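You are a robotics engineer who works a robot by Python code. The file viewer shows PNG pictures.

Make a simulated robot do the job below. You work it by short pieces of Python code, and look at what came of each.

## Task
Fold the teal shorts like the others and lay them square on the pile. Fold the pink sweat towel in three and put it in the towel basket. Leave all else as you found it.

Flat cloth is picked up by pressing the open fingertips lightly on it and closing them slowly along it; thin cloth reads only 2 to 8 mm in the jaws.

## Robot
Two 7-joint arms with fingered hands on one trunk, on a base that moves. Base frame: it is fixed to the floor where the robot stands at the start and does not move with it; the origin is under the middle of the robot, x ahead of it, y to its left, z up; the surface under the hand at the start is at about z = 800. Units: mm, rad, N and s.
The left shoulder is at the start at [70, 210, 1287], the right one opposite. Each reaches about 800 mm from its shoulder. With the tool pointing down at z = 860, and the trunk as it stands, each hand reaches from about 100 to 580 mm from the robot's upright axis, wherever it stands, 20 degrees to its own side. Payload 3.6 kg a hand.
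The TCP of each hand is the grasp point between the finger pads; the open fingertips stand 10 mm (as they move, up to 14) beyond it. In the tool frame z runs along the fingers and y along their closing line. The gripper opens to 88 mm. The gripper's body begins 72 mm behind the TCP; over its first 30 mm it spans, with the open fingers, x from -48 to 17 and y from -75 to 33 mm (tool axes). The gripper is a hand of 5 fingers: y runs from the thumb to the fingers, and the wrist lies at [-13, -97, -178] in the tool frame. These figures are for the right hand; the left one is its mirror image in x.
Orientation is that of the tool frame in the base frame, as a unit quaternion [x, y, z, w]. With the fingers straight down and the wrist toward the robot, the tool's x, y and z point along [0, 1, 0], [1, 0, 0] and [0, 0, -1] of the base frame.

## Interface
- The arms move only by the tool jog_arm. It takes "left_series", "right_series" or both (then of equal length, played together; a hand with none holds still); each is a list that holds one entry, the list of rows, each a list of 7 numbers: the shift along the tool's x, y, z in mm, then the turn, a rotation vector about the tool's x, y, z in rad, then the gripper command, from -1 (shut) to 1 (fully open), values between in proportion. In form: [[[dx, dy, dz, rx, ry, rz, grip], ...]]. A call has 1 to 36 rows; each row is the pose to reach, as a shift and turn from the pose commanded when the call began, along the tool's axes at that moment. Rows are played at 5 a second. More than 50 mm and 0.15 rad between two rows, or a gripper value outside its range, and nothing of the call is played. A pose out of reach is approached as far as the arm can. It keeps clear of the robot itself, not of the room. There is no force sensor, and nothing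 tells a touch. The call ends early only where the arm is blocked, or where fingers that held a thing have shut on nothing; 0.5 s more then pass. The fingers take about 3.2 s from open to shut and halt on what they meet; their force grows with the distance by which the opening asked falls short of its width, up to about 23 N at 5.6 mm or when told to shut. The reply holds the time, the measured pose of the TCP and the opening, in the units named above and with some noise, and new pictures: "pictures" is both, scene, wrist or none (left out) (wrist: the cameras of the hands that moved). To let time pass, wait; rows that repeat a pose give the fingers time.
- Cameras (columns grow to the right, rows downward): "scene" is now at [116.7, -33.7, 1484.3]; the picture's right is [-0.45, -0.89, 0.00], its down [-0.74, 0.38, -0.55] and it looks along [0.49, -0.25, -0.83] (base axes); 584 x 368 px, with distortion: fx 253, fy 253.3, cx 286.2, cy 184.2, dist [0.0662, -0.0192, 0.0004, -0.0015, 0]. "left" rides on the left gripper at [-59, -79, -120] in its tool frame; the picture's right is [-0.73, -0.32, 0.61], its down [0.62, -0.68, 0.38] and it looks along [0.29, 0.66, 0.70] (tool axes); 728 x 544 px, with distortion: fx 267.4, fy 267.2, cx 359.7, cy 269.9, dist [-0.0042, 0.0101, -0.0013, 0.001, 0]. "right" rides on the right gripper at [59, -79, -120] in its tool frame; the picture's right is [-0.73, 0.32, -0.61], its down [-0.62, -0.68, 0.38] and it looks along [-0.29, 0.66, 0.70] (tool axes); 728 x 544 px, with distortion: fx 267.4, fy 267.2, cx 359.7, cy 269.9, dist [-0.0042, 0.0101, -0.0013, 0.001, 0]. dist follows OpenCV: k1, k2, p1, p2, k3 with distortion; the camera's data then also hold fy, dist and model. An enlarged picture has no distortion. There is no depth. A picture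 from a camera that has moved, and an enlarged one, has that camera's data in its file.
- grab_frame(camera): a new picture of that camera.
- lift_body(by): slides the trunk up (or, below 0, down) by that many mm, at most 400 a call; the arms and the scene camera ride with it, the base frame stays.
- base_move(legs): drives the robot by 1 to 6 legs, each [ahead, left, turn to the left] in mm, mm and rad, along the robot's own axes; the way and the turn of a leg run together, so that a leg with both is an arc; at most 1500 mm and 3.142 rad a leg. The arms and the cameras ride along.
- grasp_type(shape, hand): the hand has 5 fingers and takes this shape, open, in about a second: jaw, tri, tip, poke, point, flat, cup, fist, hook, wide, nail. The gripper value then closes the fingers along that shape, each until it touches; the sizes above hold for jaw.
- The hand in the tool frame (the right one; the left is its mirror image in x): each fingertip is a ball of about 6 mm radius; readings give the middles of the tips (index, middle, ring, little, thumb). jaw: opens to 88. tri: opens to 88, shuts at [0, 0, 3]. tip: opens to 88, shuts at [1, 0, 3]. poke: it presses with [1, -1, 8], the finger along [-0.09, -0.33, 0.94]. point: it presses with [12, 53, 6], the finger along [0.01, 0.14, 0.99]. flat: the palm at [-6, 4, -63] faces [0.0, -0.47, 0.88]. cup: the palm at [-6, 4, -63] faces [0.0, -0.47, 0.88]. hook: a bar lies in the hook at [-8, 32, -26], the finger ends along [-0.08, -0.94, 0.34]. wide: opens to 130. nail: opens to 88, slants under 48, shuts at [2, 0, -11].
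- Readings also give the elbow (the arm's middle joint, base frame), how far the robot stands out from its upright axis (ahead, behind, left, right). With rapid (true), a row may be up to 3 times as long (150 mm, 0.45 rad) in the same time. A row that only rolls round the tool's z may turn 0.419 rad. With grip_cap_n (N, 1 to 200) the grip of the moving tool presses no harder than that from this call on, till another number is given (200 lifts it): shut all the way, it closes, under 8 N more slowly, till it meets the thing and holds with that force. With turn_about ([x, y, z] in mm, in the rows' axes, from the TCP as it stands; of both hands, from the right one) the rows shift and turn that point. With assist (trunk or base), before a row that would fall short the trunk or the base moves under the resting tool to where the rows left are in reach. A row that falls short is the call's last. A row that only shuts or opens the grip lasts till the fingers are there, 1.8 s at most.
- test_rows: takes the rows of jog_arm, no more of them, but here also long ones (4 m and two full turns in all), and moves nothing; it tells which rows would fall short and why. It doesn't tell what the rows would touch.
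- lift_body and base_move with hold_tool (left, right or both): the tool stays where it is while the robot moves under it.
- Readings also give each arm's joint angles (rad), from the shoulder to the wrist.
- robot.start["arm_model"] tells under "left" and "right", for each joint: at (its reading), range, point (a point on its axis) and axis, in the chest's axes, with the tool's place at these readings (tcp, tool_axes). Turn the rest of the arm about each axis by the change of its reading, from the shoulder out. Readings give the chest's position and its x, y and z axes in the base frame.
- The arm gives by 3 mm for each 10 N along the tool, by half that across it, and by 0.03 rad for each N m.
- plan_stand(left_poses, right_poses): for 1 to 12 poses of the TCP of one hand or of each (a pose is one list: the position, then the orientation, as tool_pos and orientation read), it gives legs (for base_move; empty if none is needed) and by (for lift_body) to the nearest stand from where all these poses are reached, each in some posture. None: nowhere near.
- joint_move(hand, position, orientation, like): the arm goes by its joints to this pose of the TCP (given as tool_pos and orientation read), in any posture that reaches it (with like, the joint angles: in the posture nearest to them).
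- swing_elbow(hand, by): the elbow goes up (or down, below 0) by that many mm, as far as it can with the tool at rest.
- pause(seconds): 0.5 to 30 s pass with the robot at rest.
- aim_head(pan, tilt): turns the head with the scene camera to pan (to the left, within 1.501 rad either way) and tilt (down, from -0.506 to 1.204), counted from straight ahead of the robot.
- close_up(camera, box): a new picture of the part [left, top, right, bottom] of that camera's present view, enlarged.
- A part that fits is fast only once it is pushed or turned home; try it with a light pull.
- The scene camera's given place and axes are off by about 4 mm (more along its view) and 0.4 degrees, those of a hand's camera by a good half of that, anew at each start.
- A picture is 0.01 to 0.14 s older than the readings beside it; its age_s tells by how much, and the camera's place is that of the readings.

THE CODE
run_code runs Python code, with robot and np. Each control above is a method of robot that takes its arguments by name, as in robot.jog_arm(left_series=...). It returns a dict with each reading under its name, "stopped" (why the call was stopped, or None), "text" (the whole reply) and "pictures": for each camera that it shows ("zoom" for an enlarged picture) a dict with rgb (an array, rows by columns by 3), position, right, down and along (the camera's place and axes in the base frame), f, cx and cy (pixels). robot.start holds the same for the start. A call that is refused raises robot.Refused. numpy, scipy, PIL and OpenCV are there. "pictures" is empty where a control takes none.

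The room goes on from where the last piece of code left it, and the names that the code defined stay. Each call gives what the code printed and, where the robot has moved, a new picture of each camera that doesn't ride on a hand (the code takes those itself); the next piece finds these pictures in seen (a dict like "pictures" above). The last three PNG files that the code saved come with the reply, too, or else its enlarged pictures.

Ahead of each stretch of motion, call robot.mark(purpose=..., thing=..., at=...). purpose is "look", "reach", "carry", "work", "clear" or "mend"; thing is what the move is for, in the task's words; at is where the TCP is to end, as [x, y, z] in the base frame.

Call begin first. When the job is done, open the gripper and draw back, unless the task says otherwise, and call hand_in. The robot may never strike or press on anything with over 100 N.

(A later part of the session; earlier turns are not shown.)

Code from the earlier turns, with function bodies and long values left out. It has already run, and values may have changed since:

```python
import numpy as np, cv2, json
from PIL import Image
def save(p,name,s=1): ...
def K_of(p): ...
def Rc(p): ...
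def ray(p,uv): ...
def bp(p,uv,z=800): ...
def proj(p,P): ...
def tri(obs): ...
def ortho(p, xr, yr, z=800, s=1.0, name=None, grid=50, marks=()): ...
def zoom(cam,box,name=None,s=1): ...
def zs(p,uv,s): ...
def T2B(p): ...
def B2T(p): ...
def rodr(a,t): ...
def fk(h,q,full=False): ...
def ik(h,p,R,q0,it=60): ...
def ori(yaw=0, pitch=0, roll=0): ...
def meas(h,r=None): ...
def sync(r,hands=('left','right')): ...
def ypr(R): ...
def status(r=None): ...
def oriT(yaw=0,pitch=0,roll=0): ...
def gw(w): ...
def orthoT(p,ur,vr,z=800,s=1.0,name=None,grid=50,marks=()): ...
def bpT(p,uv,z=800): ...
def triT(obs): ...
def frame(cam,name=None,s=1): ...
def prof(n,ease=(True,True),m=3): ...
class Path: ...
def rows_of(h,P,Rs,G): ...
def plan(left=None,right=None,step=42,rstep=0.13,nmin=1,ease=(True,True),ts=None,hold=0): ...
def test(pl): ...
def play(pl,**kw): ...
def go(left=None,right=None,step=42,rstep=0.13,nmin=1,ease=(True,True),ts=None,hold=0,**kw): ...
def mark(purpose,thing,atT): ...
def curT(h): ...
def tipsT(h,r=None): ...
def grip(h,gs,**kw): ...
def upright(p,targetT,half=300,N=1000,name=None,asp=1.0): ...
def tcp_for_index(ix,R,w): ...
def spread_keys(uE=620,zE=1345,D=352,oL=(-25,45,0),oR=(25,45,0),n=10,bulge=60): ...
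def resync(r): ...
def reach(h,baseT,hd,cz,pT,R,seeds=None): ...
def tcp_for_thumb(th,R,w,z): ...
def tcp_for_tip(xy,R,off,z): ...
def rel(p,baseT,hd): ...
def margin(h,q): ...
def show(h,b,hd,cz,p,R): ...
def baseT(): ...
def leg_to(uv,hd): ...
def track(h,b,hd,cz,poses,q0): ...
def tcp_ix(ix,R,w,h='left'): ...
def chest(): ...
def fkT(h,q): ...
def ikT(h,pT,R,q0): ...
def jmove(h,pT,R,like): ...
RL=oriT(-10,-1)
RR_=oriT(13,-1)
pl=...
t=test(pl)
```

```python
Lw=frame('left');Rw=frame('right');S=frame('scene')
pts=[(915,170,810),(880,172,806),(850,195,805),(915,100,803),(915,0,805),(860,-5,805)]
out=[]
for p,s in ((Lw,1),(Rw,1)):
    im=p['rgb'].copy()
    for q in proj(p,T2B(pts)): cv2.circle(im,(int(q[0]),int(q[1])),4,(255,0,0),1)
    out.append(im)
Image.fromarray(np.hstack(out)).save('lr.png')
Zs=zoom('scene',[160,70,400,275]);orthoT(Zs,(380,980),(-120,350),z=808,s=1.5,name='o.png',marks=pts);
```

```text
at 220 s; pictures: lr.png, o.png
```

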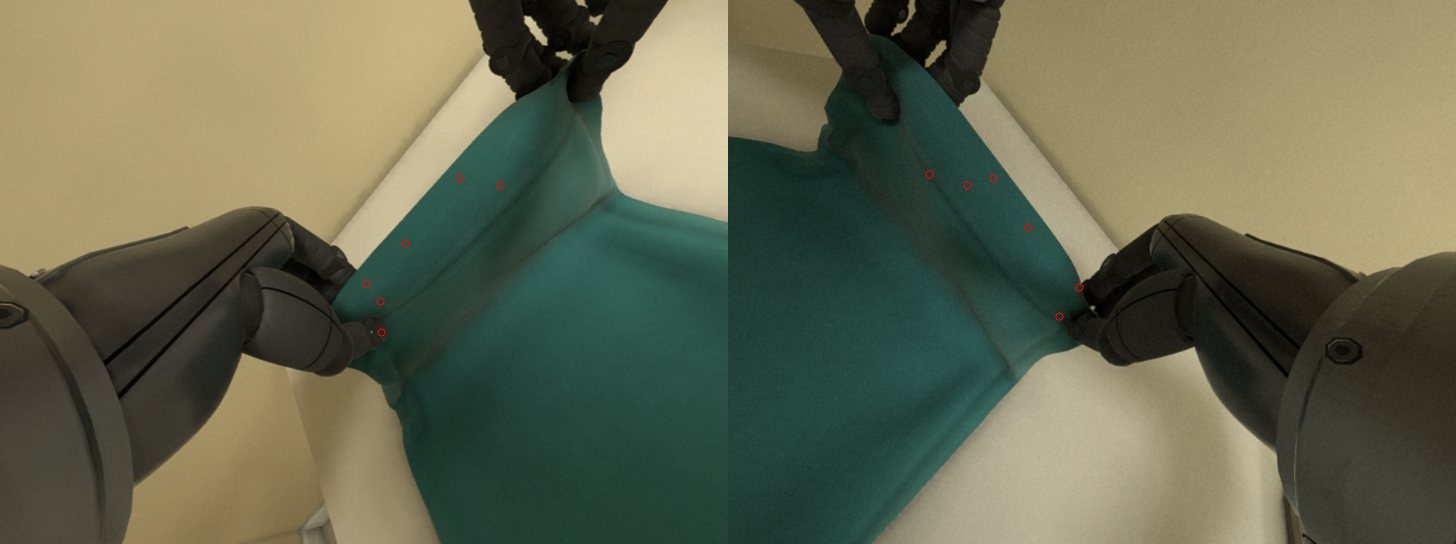

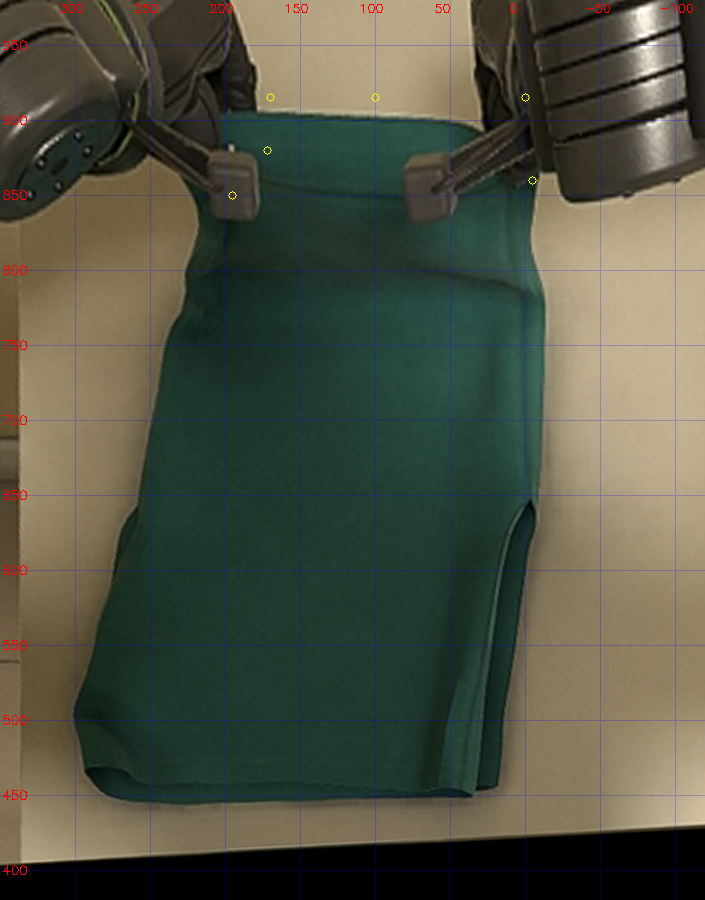

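```python
mark('work','teal shorts',(550,161,925))
b,h=baseT();r=robot.base_move(legs=[leg_to((b[0]-220,b[1]),h)]);resync(r)
S=frame('scene');Zs=zoom('scene',[160,60,400,240],'s.png',2.2);frame('left','l.png',1.2);frame('right','r.png',1.2);
```

```text
t 222.9 stopped None base T [18.  0.] hd 2.9 chest z 1242.4
  left T [550.5 163.3 924.9] cmd [550.5 163.3 924.9] ypr [-13.8   4.6   0.1] w 6.8 elbow [ 245.  417. 1076.] q [ 0.77  0.73 -1.03  1.9   0.53 -1.13  0.76]
  right T [550.4  11.9 924.8] cmd [550.4  11.9 924.8] ypr [15.2  4.8 -0. ] w 2.3 elbow [ 392. -290. 1219.] q [ 1.53  0.44 -2.    1.83  0.59 -1.03  1.62]
at 223 s; pictures: scene, s.png, l.png, r.png
```

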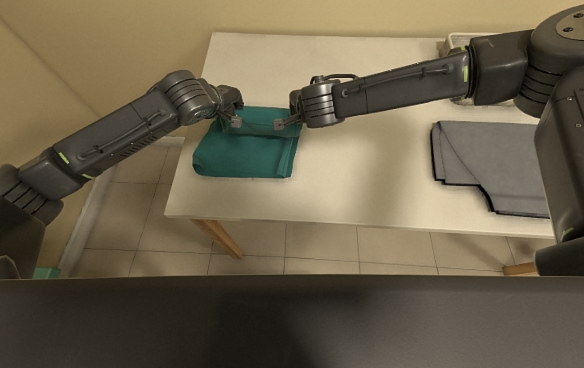

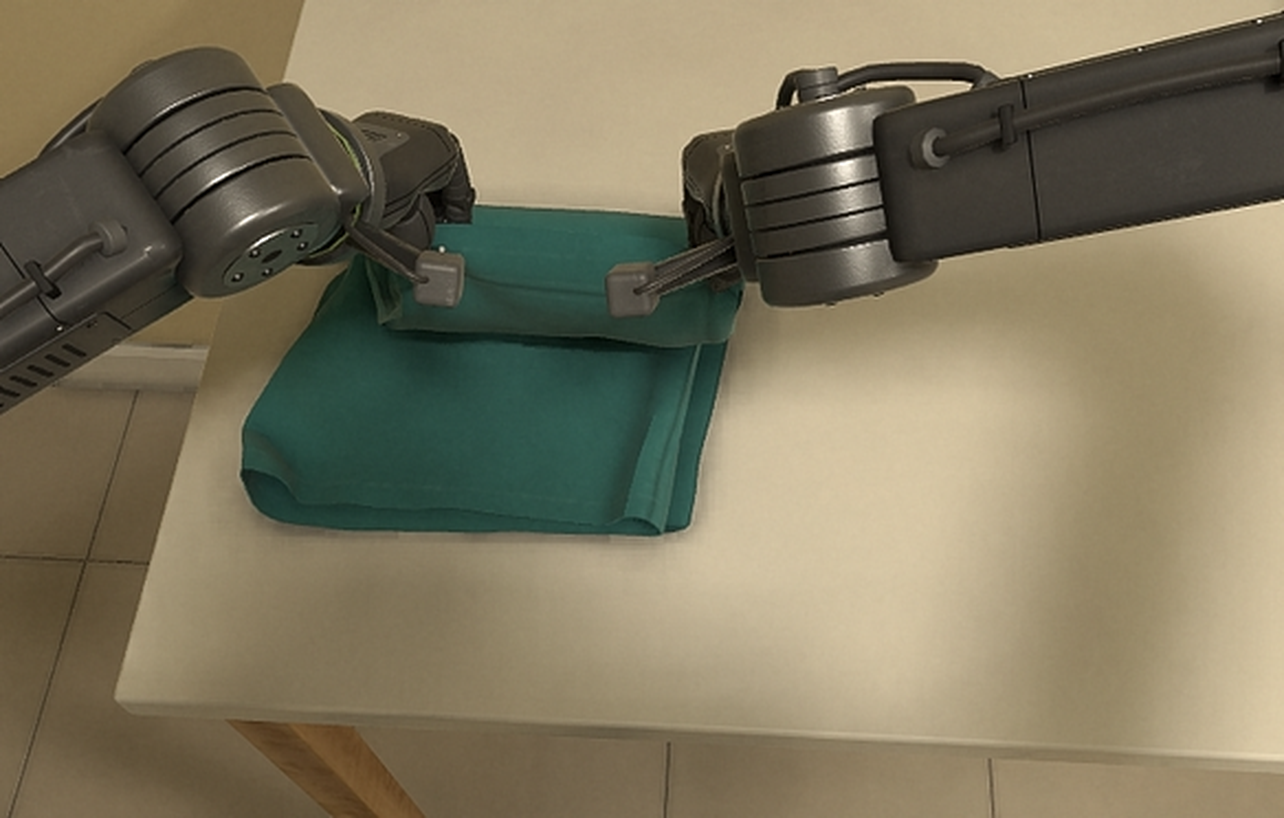

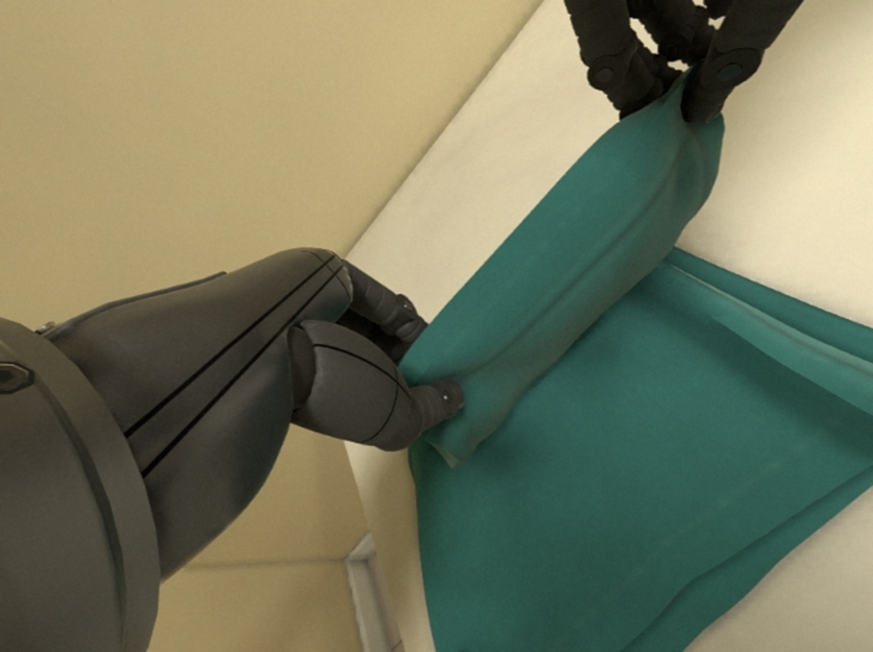

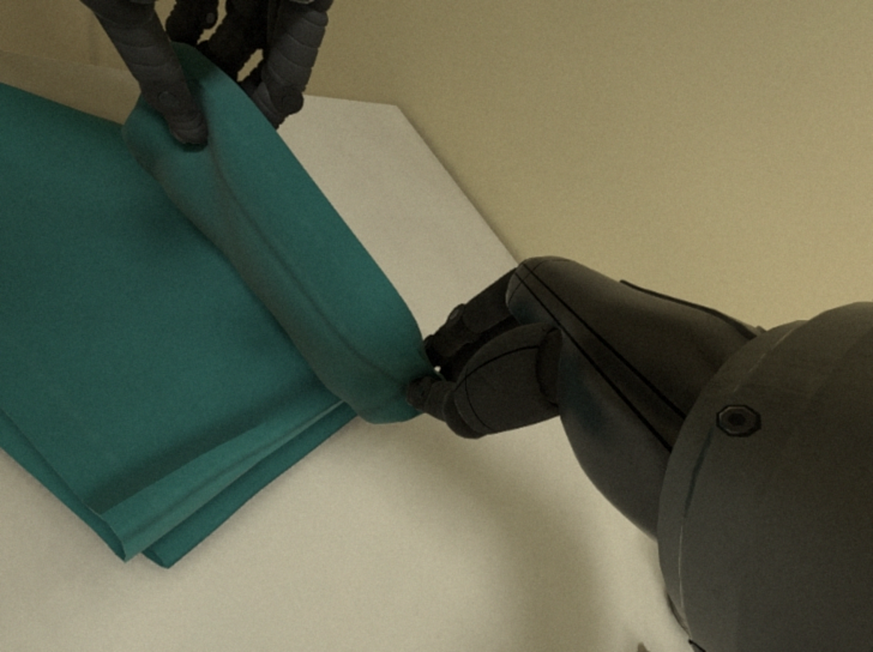

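```python
mark('work','teal shorts',(416,161,846))
pl=plan([((480,162,895),oriT(-15,22)),((418,161,846),oriT(-15,42))],[((480,10,895),oriT(16,22)),((418,9,846),oriT(16,42))],step=24,ts=[1,2]);t=test(pl)
if 'every row' in t['text']:
    r=play(pl);status(r)
    S=frame('scene');Zs=zoom('scene',[160,70,400,250],'s.png',2.2);orthoT(Zs,(320,750),(-120,350),z=815,s=1.8,name='o.png');frame('left','l.png',1.2);
```

```text
10 rows: every row is in reach
left fingertips at the last pose, as now bent (base frame): [[447.0, 58.0, 850.0], [454.0, 71.0, 850.0], [455.0, 87.0, 849.0], [456.0, 101.0, 857.0], [438.0, 67.0, 842.0]]
right fingertips at the last pose, as now bent (base frame): [[418.0, -75.0, 848.0], [417.0, -90.0, 849.0], [414.0, -103.0, 847.0], [408.0, -116.0, 855.0], [409.0, -80.0, 843.0]]
t 225.4 stopped None base T [18.  0.] hd 2.9 chest z 1242.0
  left T [416.9 160.4 845.8] cmd [418. 161. 846.] ypr [-15.   42.1  -0. ] w 6.5 elbow [  40.  418. 1009.] q [-0.19  0.77 -0.76  2.03 -1.22 -0.56  1.72]
  right T [417.    8.9 846.3] cmd [418.   9. 846.] ypr [15.9 41.9 -0.2] w 2.3 elbow [ 261. -330. 1015.] q [ 0.63  0.56 -1.82  1.95 -0.92 -1.4   1.81]
at 226 s; pictures: scene, s.png, o.png, l.png
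```

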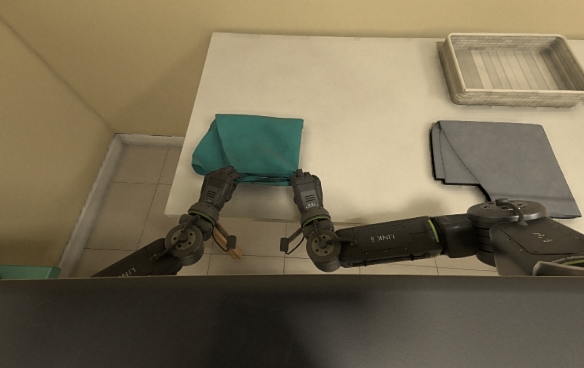

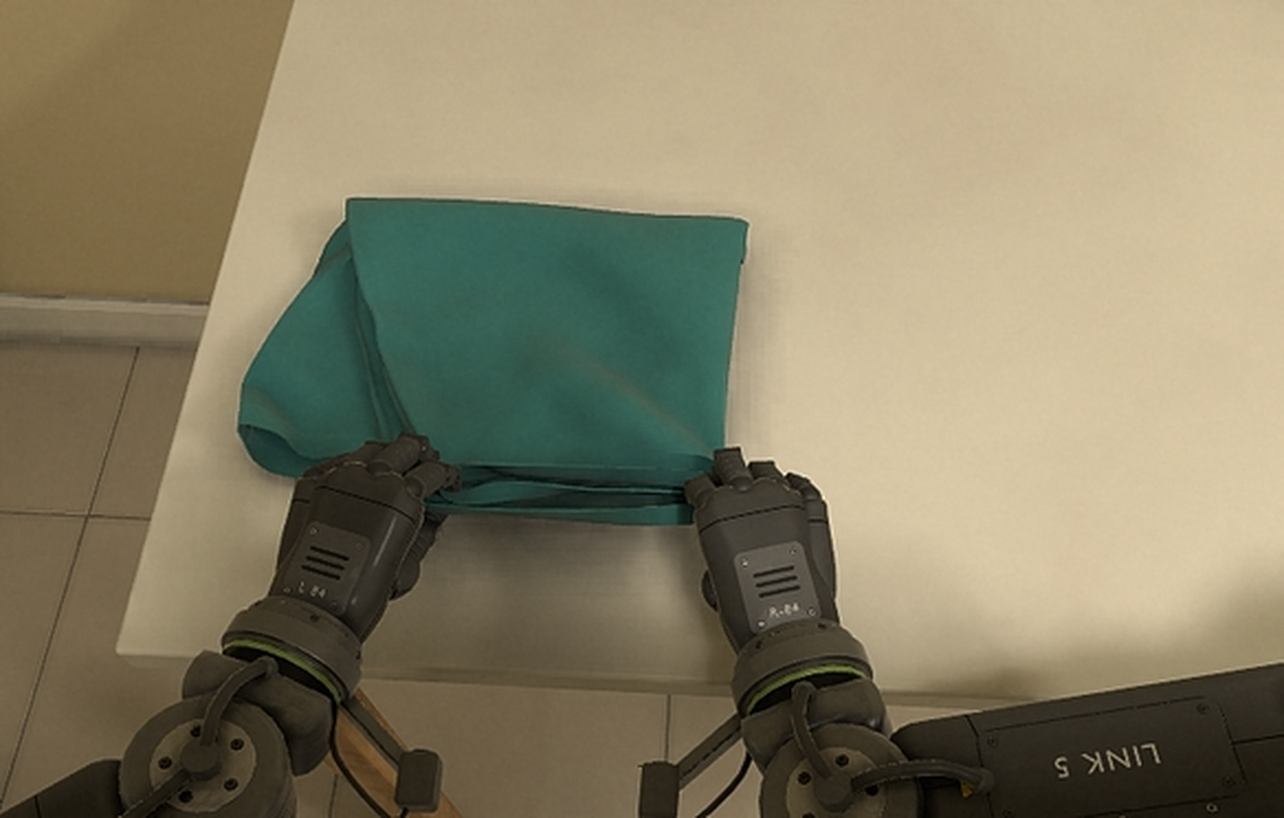

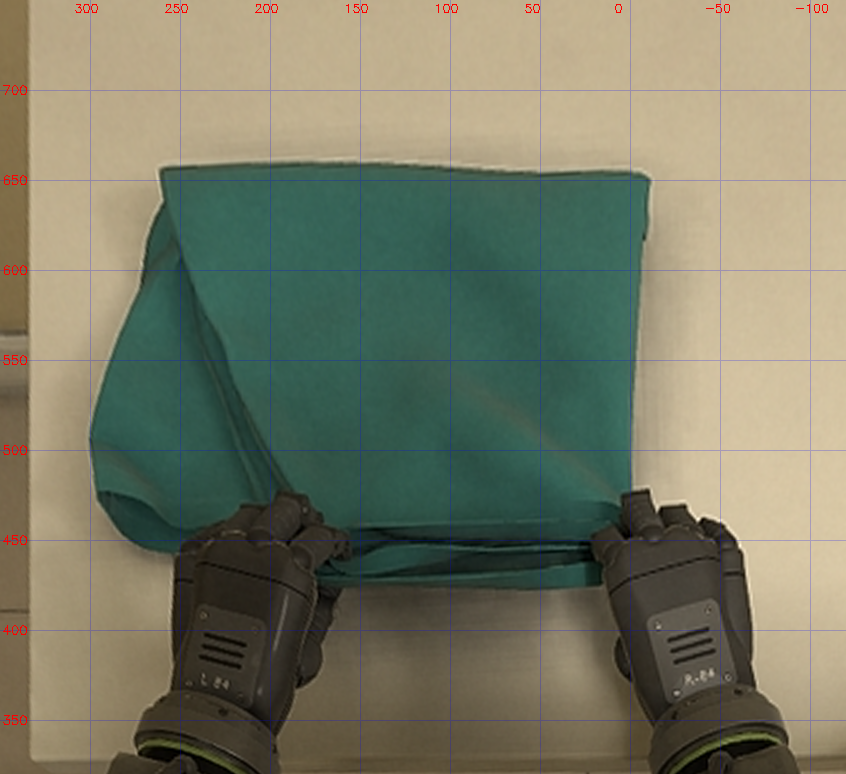

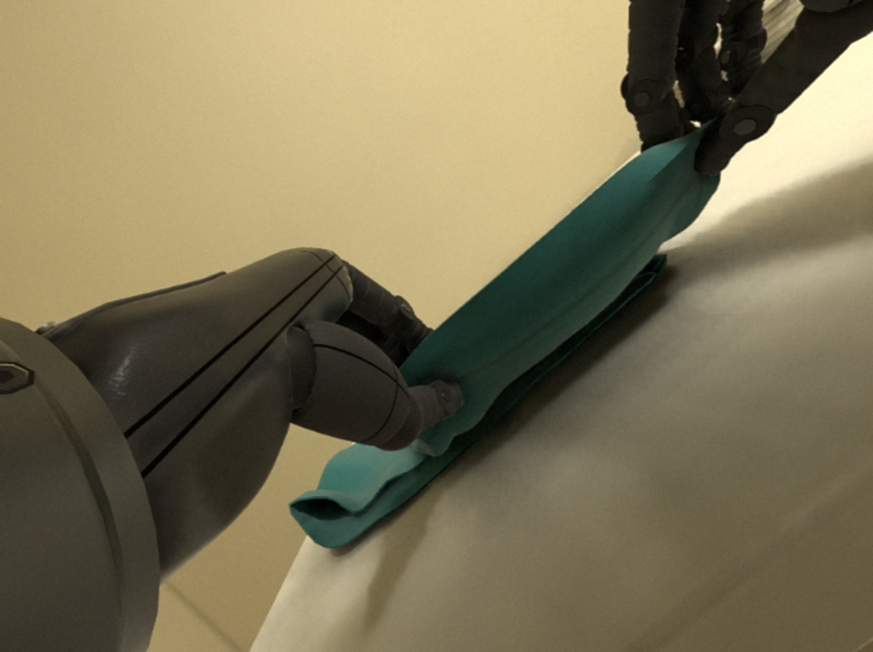

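```python
import inspect
p=frame('scene','s.png',2)
```

```text
at 226 s; pictures: s.png
```

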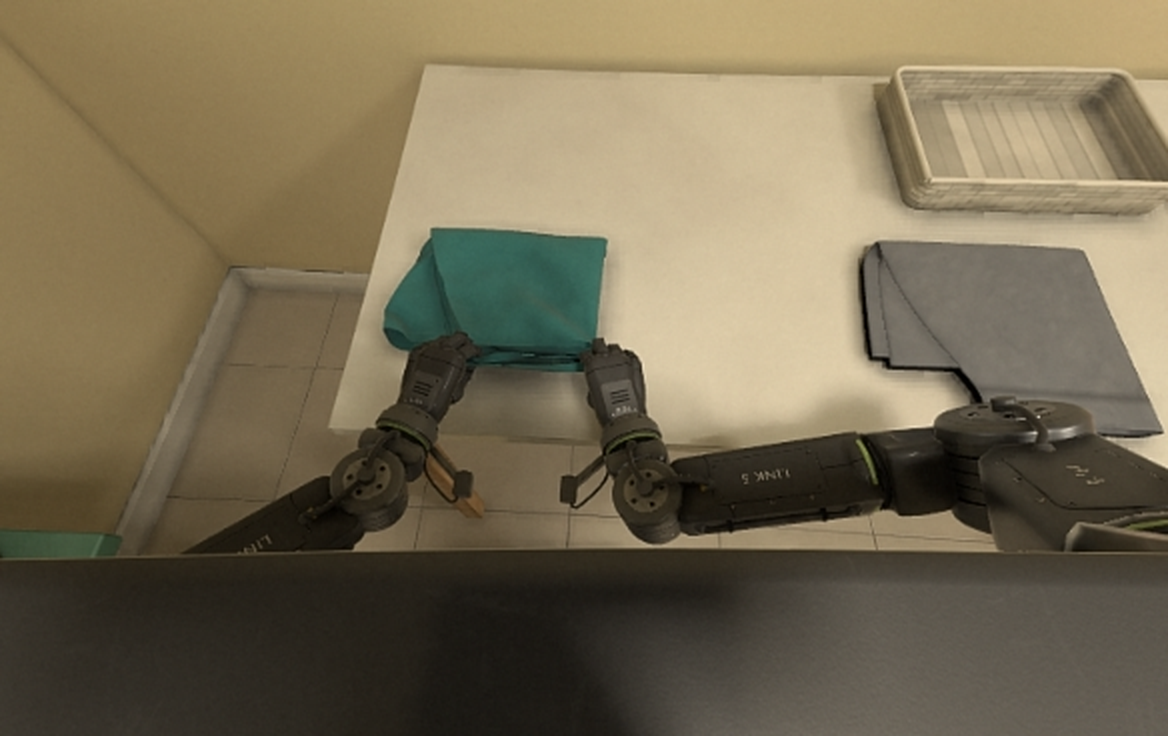

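```python
pl_=frame('left','l.png',1.5);pr_=frame('right','r.png',1.5)
z=zoom('scene',[170,90,330,200])
orthoT(z,(330,720),(-80,360),z=812,s=2.2,name='o.png')
print(tipsT('left'),tipsT('right'))
status()
```

```text
[[425.  152.7 849.6]
 [428.7 166.6 850. ]
 [425.  181.4 848.9]
 [422.5 195.8 856.8]
 [413.2 160.  842. ]] [[424.3  16.2 848.8]
 [426.    1.3 849. ]
 [425.  -12.5 847.3]
 [422.5 -26.9 855.6]
 [415.4   9.1 843.8]]
t 225.4 stopped None base T [18.  0.] hd 2.9 chest z 1242.0
  left T [416.9 160.4 845.8] cmd [418. 161. 846.] ypr [-15.   42.1  -0. ] w 6.5 elbow [  40.  418. 1009.] q [-0.19  0.77 -0.76  2.03 -1.22 -0.56  1.72]
  right T [417.    8.9 846.3] cmd [418.   9. 846.] ypr [15.9 41.9 -0.2] w 2.3 elbow [ 261. -330. 1015.] q [ 0.63  0.56 -1.82  1.95 -0.92 -1.4   1.81]
at 226 s; pictures: l.png, r.png, o.png
```

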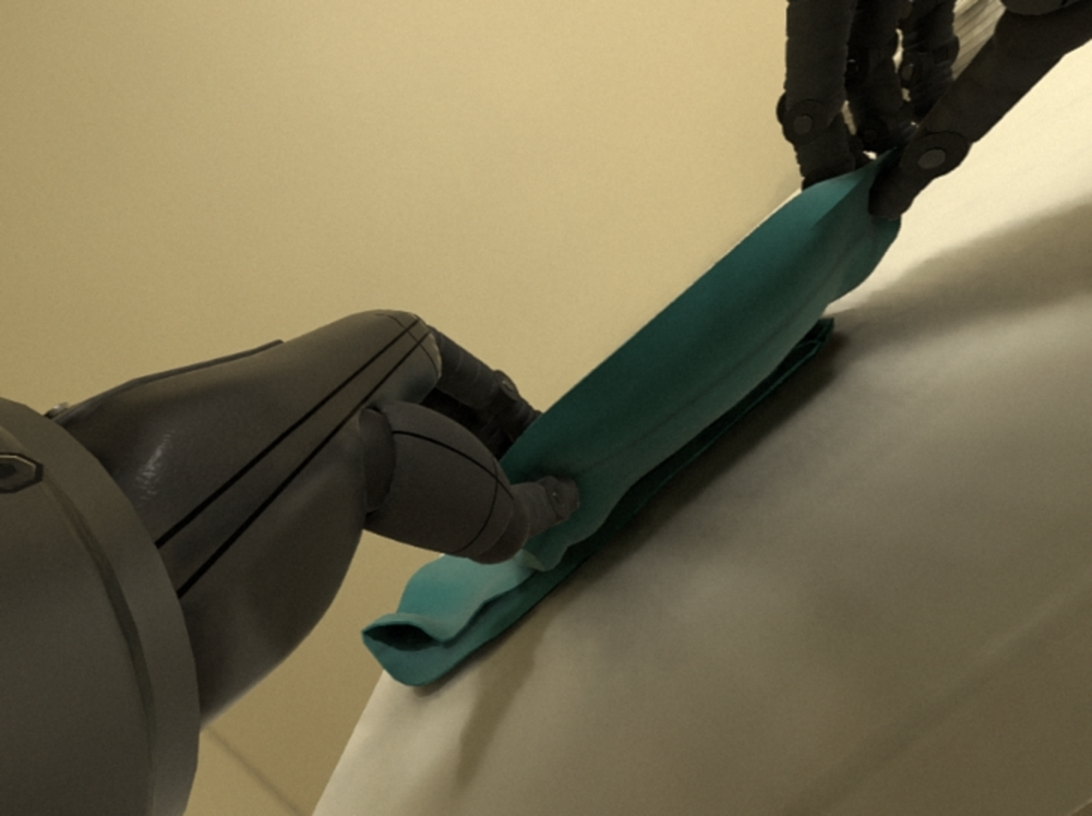

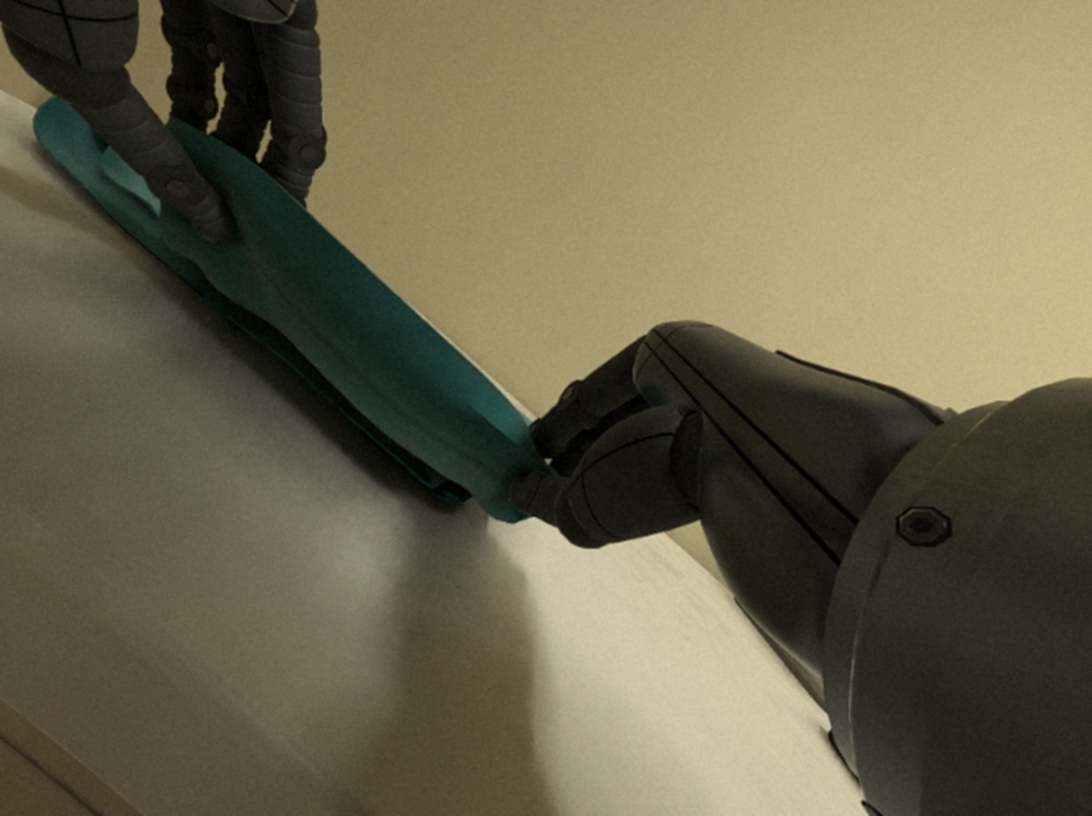

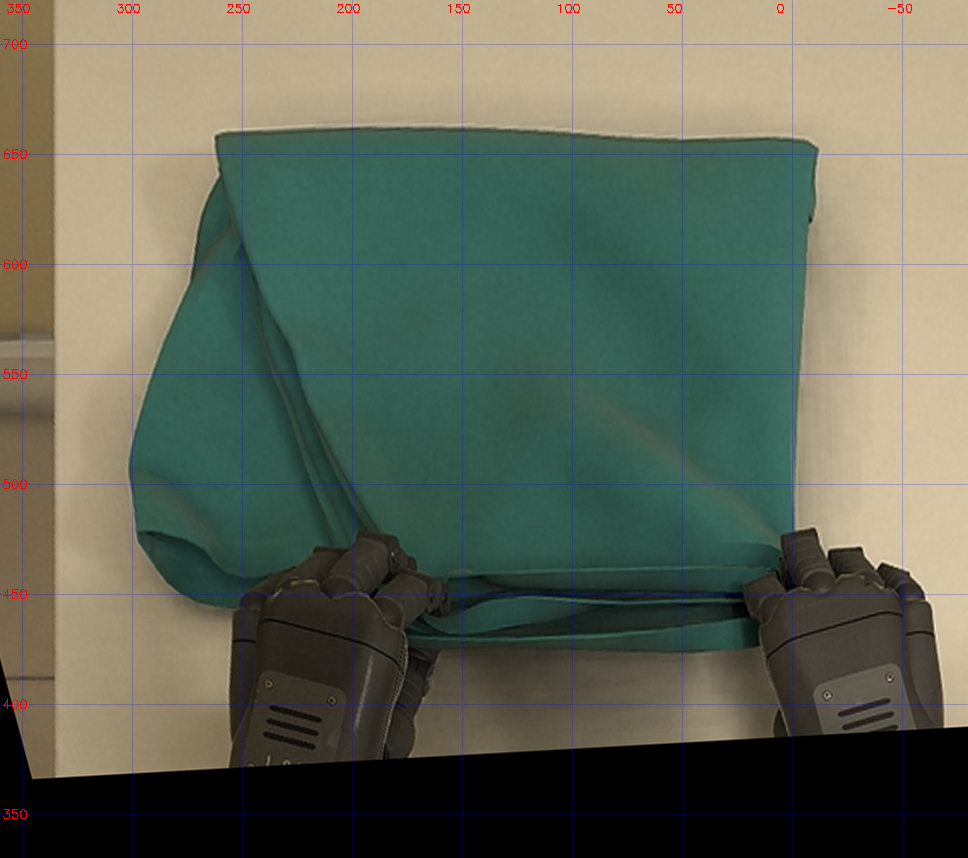

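```python
L=[((410,161,838),oriT(-15,34,0),gw(12)),((402,161,834),oriT(-15,28,0),gw(30)),((372,163,831),oriT(-15,22,0),gw(32)),((352,166,842),oriT(-15,22,0),gw(36)),((365,200,930),oriT(-12,22,0),gw(50))]
R=[((410,9,838),oriT(16,34,0),gw(12)),((402,9,834),oriT(16,28,0),gw(30)),((372,7,831),oriT(16,22,0),gw(32)),((352,4,842),oriT(16,22,0),gw(36)),((365,-20,930),oriT(12,22,0),gw(50))]
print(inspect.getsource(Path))
pl=plan(L,R,step=22,ts=[0,0.14,0.34,0.55,0.7,1.0],nmin=18)
t=test(pl)
for h in pl:
    P,Rs,G=pl[h]
    print(h,[ (B2T(p).round(0).tolist(),round((g+1)*44)) for p,g in zip(P,G)])
```

```text
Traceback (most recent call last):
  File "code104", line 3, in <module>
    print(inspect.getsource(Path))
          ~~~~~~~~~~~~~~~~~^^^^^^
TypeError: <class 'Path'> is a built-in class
at 226 s; pictures: none, as the robot has not moved
```

```python
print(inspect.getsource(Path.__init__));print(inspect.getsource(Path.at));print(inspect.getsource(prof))
pl=plan(L,R,step=30,ts=[0,0.14,0.34,0.55,0.7,1.0],nmin=18)
t=test(pl)
for h in pl:
    P,Rs,G=pl[h]
    print(h,[ (B2T(p).round(0).tolist(),round((g+1)*44)) for p,g in zip(P,G)])
```

```text
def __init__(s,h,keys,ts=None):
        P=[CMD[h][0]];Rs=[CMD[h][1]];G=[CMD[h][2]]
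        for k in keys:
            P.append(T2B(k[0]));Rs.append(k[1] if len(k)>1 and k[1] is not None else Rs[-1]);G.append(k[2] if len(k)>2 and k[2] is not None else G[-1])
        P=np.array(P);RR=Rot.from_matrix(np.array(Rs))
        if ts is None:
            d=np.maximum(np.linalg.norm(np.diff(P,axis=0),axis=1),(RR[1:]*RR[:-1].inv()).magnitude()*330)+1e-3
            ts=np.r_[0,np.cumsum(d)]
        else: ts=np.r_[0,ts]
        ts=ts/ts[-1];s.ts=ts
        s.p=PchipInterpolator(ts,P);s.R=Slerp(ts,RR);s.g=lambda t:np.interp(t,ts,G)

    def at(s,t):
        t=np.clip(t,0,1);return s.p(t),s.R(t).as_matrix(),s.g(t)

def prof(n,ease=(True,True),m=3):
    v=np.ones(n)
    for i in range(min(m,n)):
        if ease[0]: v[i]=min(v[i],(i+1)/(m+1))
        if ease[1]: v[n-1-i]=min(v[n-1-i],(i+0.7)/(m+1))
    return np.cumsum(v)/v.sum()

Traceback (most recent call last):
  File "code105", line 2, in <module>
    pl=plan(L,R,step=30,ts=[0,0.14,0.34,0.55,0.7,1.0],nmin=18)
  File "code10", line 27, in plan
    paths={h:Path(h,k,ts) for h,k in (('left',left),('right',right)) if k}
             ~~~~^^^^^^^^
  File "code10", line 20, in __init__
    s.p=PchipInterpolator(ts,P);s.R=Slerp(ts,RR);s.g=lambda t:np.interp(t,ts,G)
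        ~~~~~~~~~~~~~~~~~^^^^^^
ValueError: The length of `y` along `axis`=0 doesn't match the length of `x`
at 226 s; pictures: none, as the robot has not moved
```

```python
pl=plan(L,R,step=36,ts=[0.14,0.36,0.56,0.7,1.0],nmin=18)
t=test(pl)
for h in pl:
    P,Rs,G=pl[h]
    print(h,[ (B2T(p).round(0).tolist(),round((g+1)*44)) for p,g in zip(P,G)])
```

```text
18 rows: left hand would fall short: row 17, 18 (row 17: joint 4 at its end (1 is at the shoulder); short by 13.0 mm and 0.0 rad; the last pose is in reach with the trunk moved by 50.0 mm; with assist the robot looks for a place from which the rows are in reach)
left fingertips at the last pose, as now bent (base frame): [[406.0, 108.0, 930.0], [411.0, 121.0, 931.0], [411.0, 136.0, 931.0], [414.0, 149.0, 941.0], [394.0, 118.0, 927.0]]
right fingertips at the last pose, as now bent (base frame): [[361.0, -92.0, 929.0], [359.0, -107.0, 931.0], [354.0, -120.0, 931.0], [351.0, -133.0, 940.0], [349.0, -97.0, 928.0]]
left [([417.0, 161.0, 845.0], 1), ([415.0, 161.0, 842.0], 4), ([412.0, 161.0, 840.0], 9), ([409.0, 161.0, 837.0], 14), ([407.0, 161.0, 836.0], 20), ([405.0, 161.0, 835.0], 25), ([401.0, 161.0, 834.0], 30), ([393.0, 161.0, 832.0], 31), ([381.0, 162.0, 831.0], 31), ([370.0, 163.0, 831.0], 32), ([358.0, 164.0, 836.0], 34), ([352.0, 167.0, 843.0], 36), ([351.0, 172.0, 855.0], 40), ([352.0, 178.0, 873.0], 43), ([355.0, 187.0, 895.0], 46), ([359.0, 193.0, 913.0], 48), ([363.0, 198.0, 925.0], 49), ([365.0, 200.0, 930.0], 50)]
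right [([417.0, 9.0, 845.0], 1), ([415.0, 9.0, 842.0], 4), ([412.0, 9.0, 840.0], 9), ([409.0, 9.0, 837.0], 14), ([407.0, 9.0, 836.0], 20), ([405.0, 9.0, 835.0], 25), ([401.0, 9.0, 834.0], 30), ([393.0, 9.0, 832.0], 31), ([381.0, 8.0, 831.0], 31), ([370.0, 7.0, 831.0], 32), ([357.0, 5.0, 836.0], 34), ([352.0, 4.0, 843.0], 36), ([353.0, 2.0, 855.0], 40), ([354.0, -3.0, 873.0], 43), ([358.0, -9.0, 895.0], 46), ([361.0, -15.0, 913.0], 48), ([364.0, -18.0, 925.0], 49), ([365.0, -20.0, 930.0], 50)]
at 226 s; pictures: scene
```

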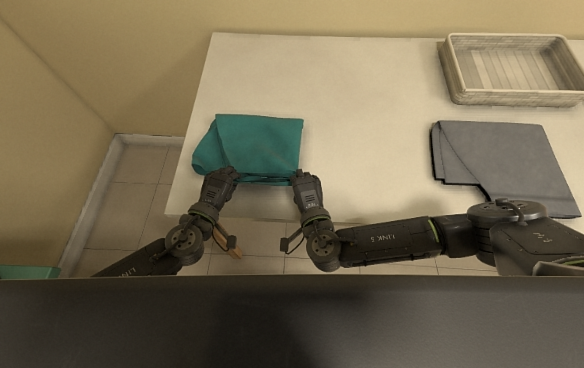

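```python
L[-1]=((390,255,905),oriT(-12,16,0),gw(50));R[-1]=((390,-55,905),oriT(12,16,0),gw(50))
pl=plan(L,R,step=36,ts=[0.14,0.36,0.56,0.7,1.0],nmin=18)
t=test(pl)
if 'every row' in t['text']:
    mark('clear','teal shorts',(390,255,905))
    r=play(pl);status(r)
    z=zoom('scene',[150,90,350,240])
    orthoT(z,(300,720),(-80,360),z=812,s=2.2,name='o.png')
    pl_=frame('left','l.png',1.5);pr_=frame('right','r.png',1.5)
```

```text
18 rows: every row is in reach
left fingertips at the last pose, as now bent (base frame): [[442.0, 157.0, 904.0], [448.0, 169.0, 905.0], [447.0, 185.0, 906.0], [451.0, 197.0, 916.0], [430.0, 166.0, 902.0]]
right fingertips at the last pose, as now bent (base frame): [[378.0, -132.0, 903.0], [376.0, -147.0, 905.0], [371.0, -160.0, 905.0], [369.0, -173.0, 915.0], [366.0, -137.0, 903.0]]
t 230.4 stopped None base T [18.  0.] hd 2.9 chest z 1242.2
  left T [389.3 254.2 904.6] cmd [390. 255. 905.] ypr [-12.1  16.3  -0.1] w 48.6 elbow [  82.  513. 1147.] q [ 0.03  1.32 -0.79  2.4  -0.11 -0.77  1.29]
  right T [389.7 -55.2 905.2] cmd [390. -55. 905.] ypr [12.  16.   0.1] w 49.0 elbow [ 139. -360.  982.] q [ 0.05  0.63 -0.92  2.42 -0.32 -1.35  0.96]
at 230 s; pictures: scene, o.png, l.png, r.png
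```

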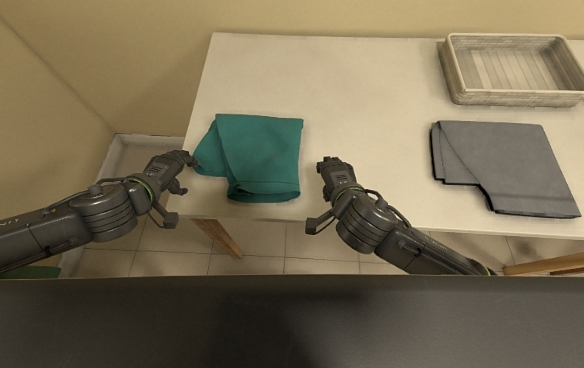

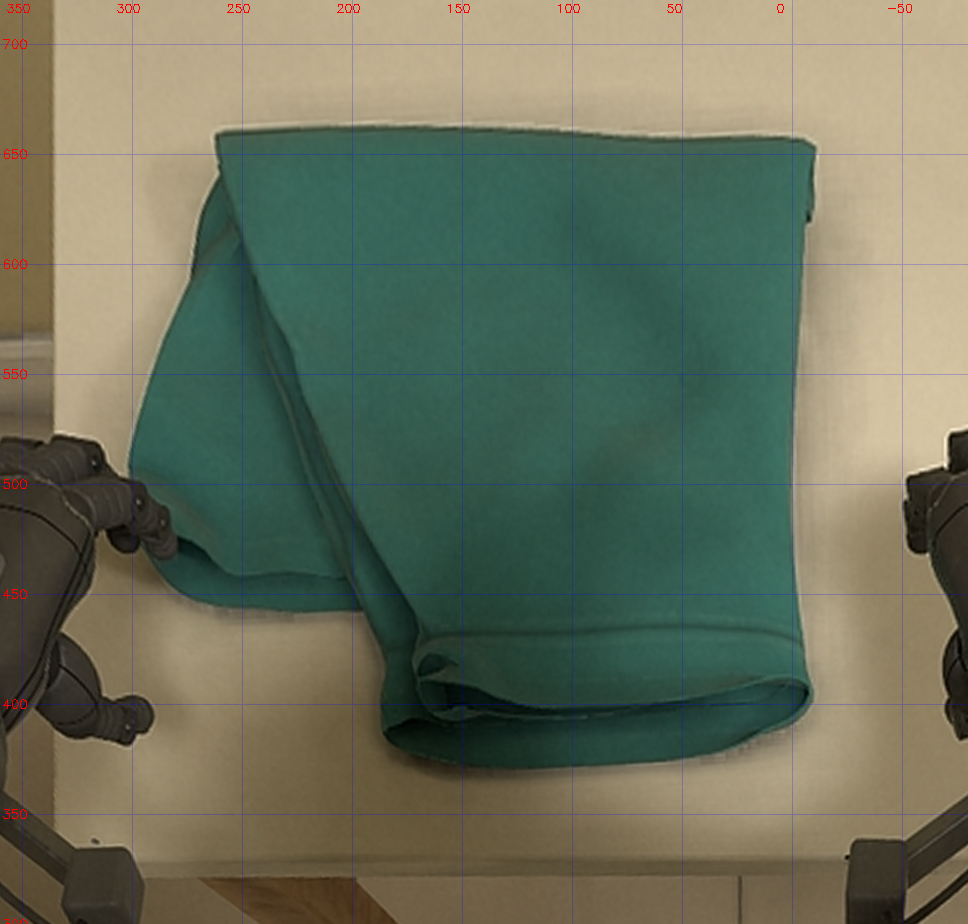

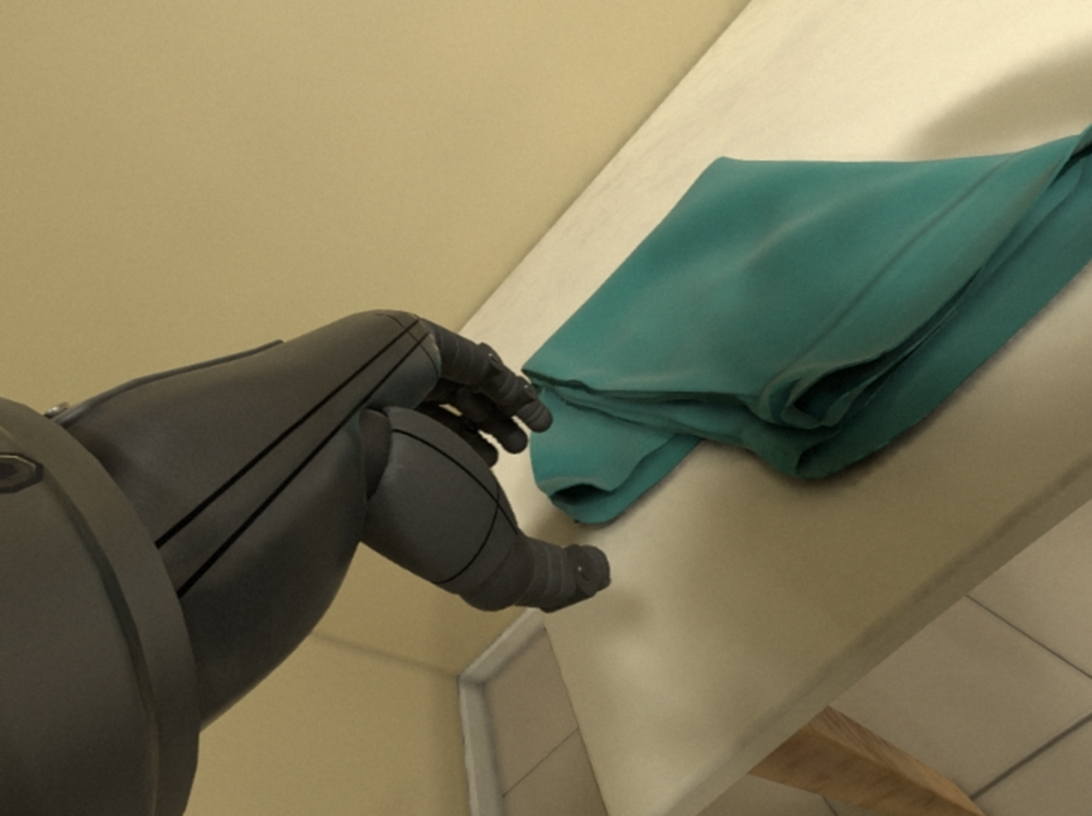

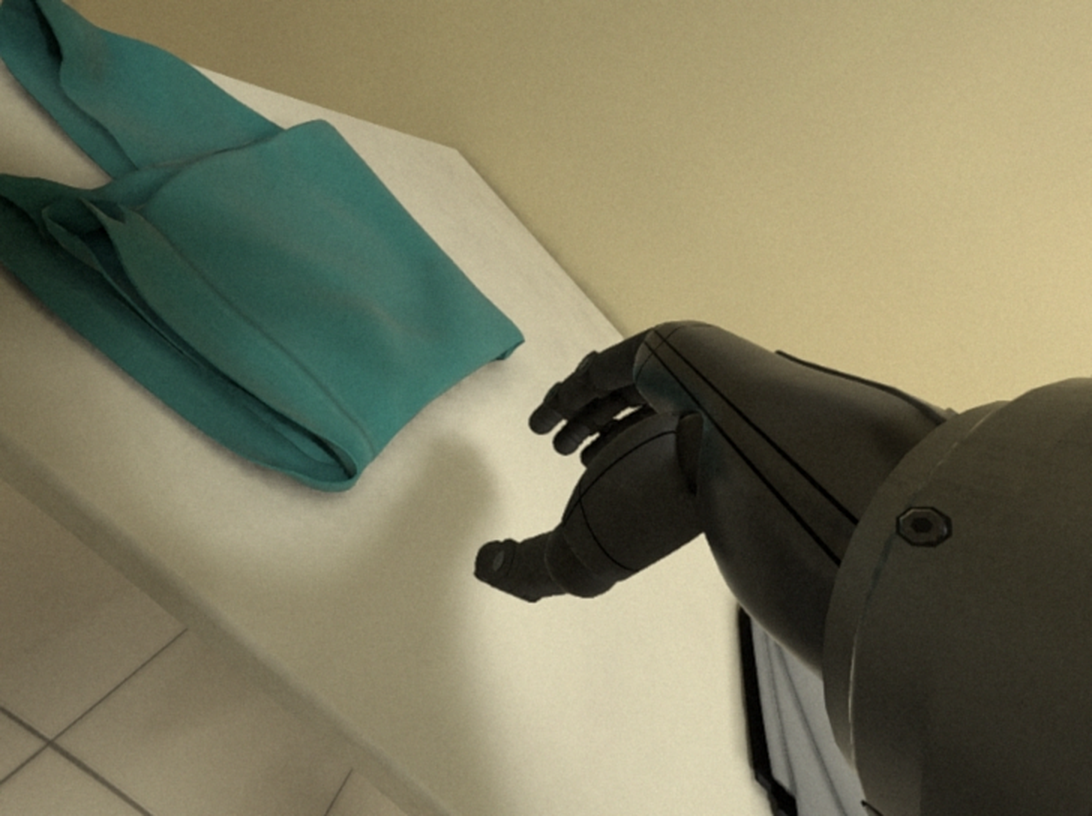

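```python
zs_=zoom('scene',[190,100,320,215],'zs.png',2)
zl=zoom('left',[330,80,728,360],'zl.png',1.6)
zr=zoom('right',[0,0,380,340],'zr.png',1.6)
print(zs_['rgb'].shape,zl['rgb'].shape,zr['rgb'].shape)
```

```text
(372, 584, 3) (543, 728, 3) (543, 728, 3)
at 230 s; pictures: zs.png, zl.png, zr.png
```

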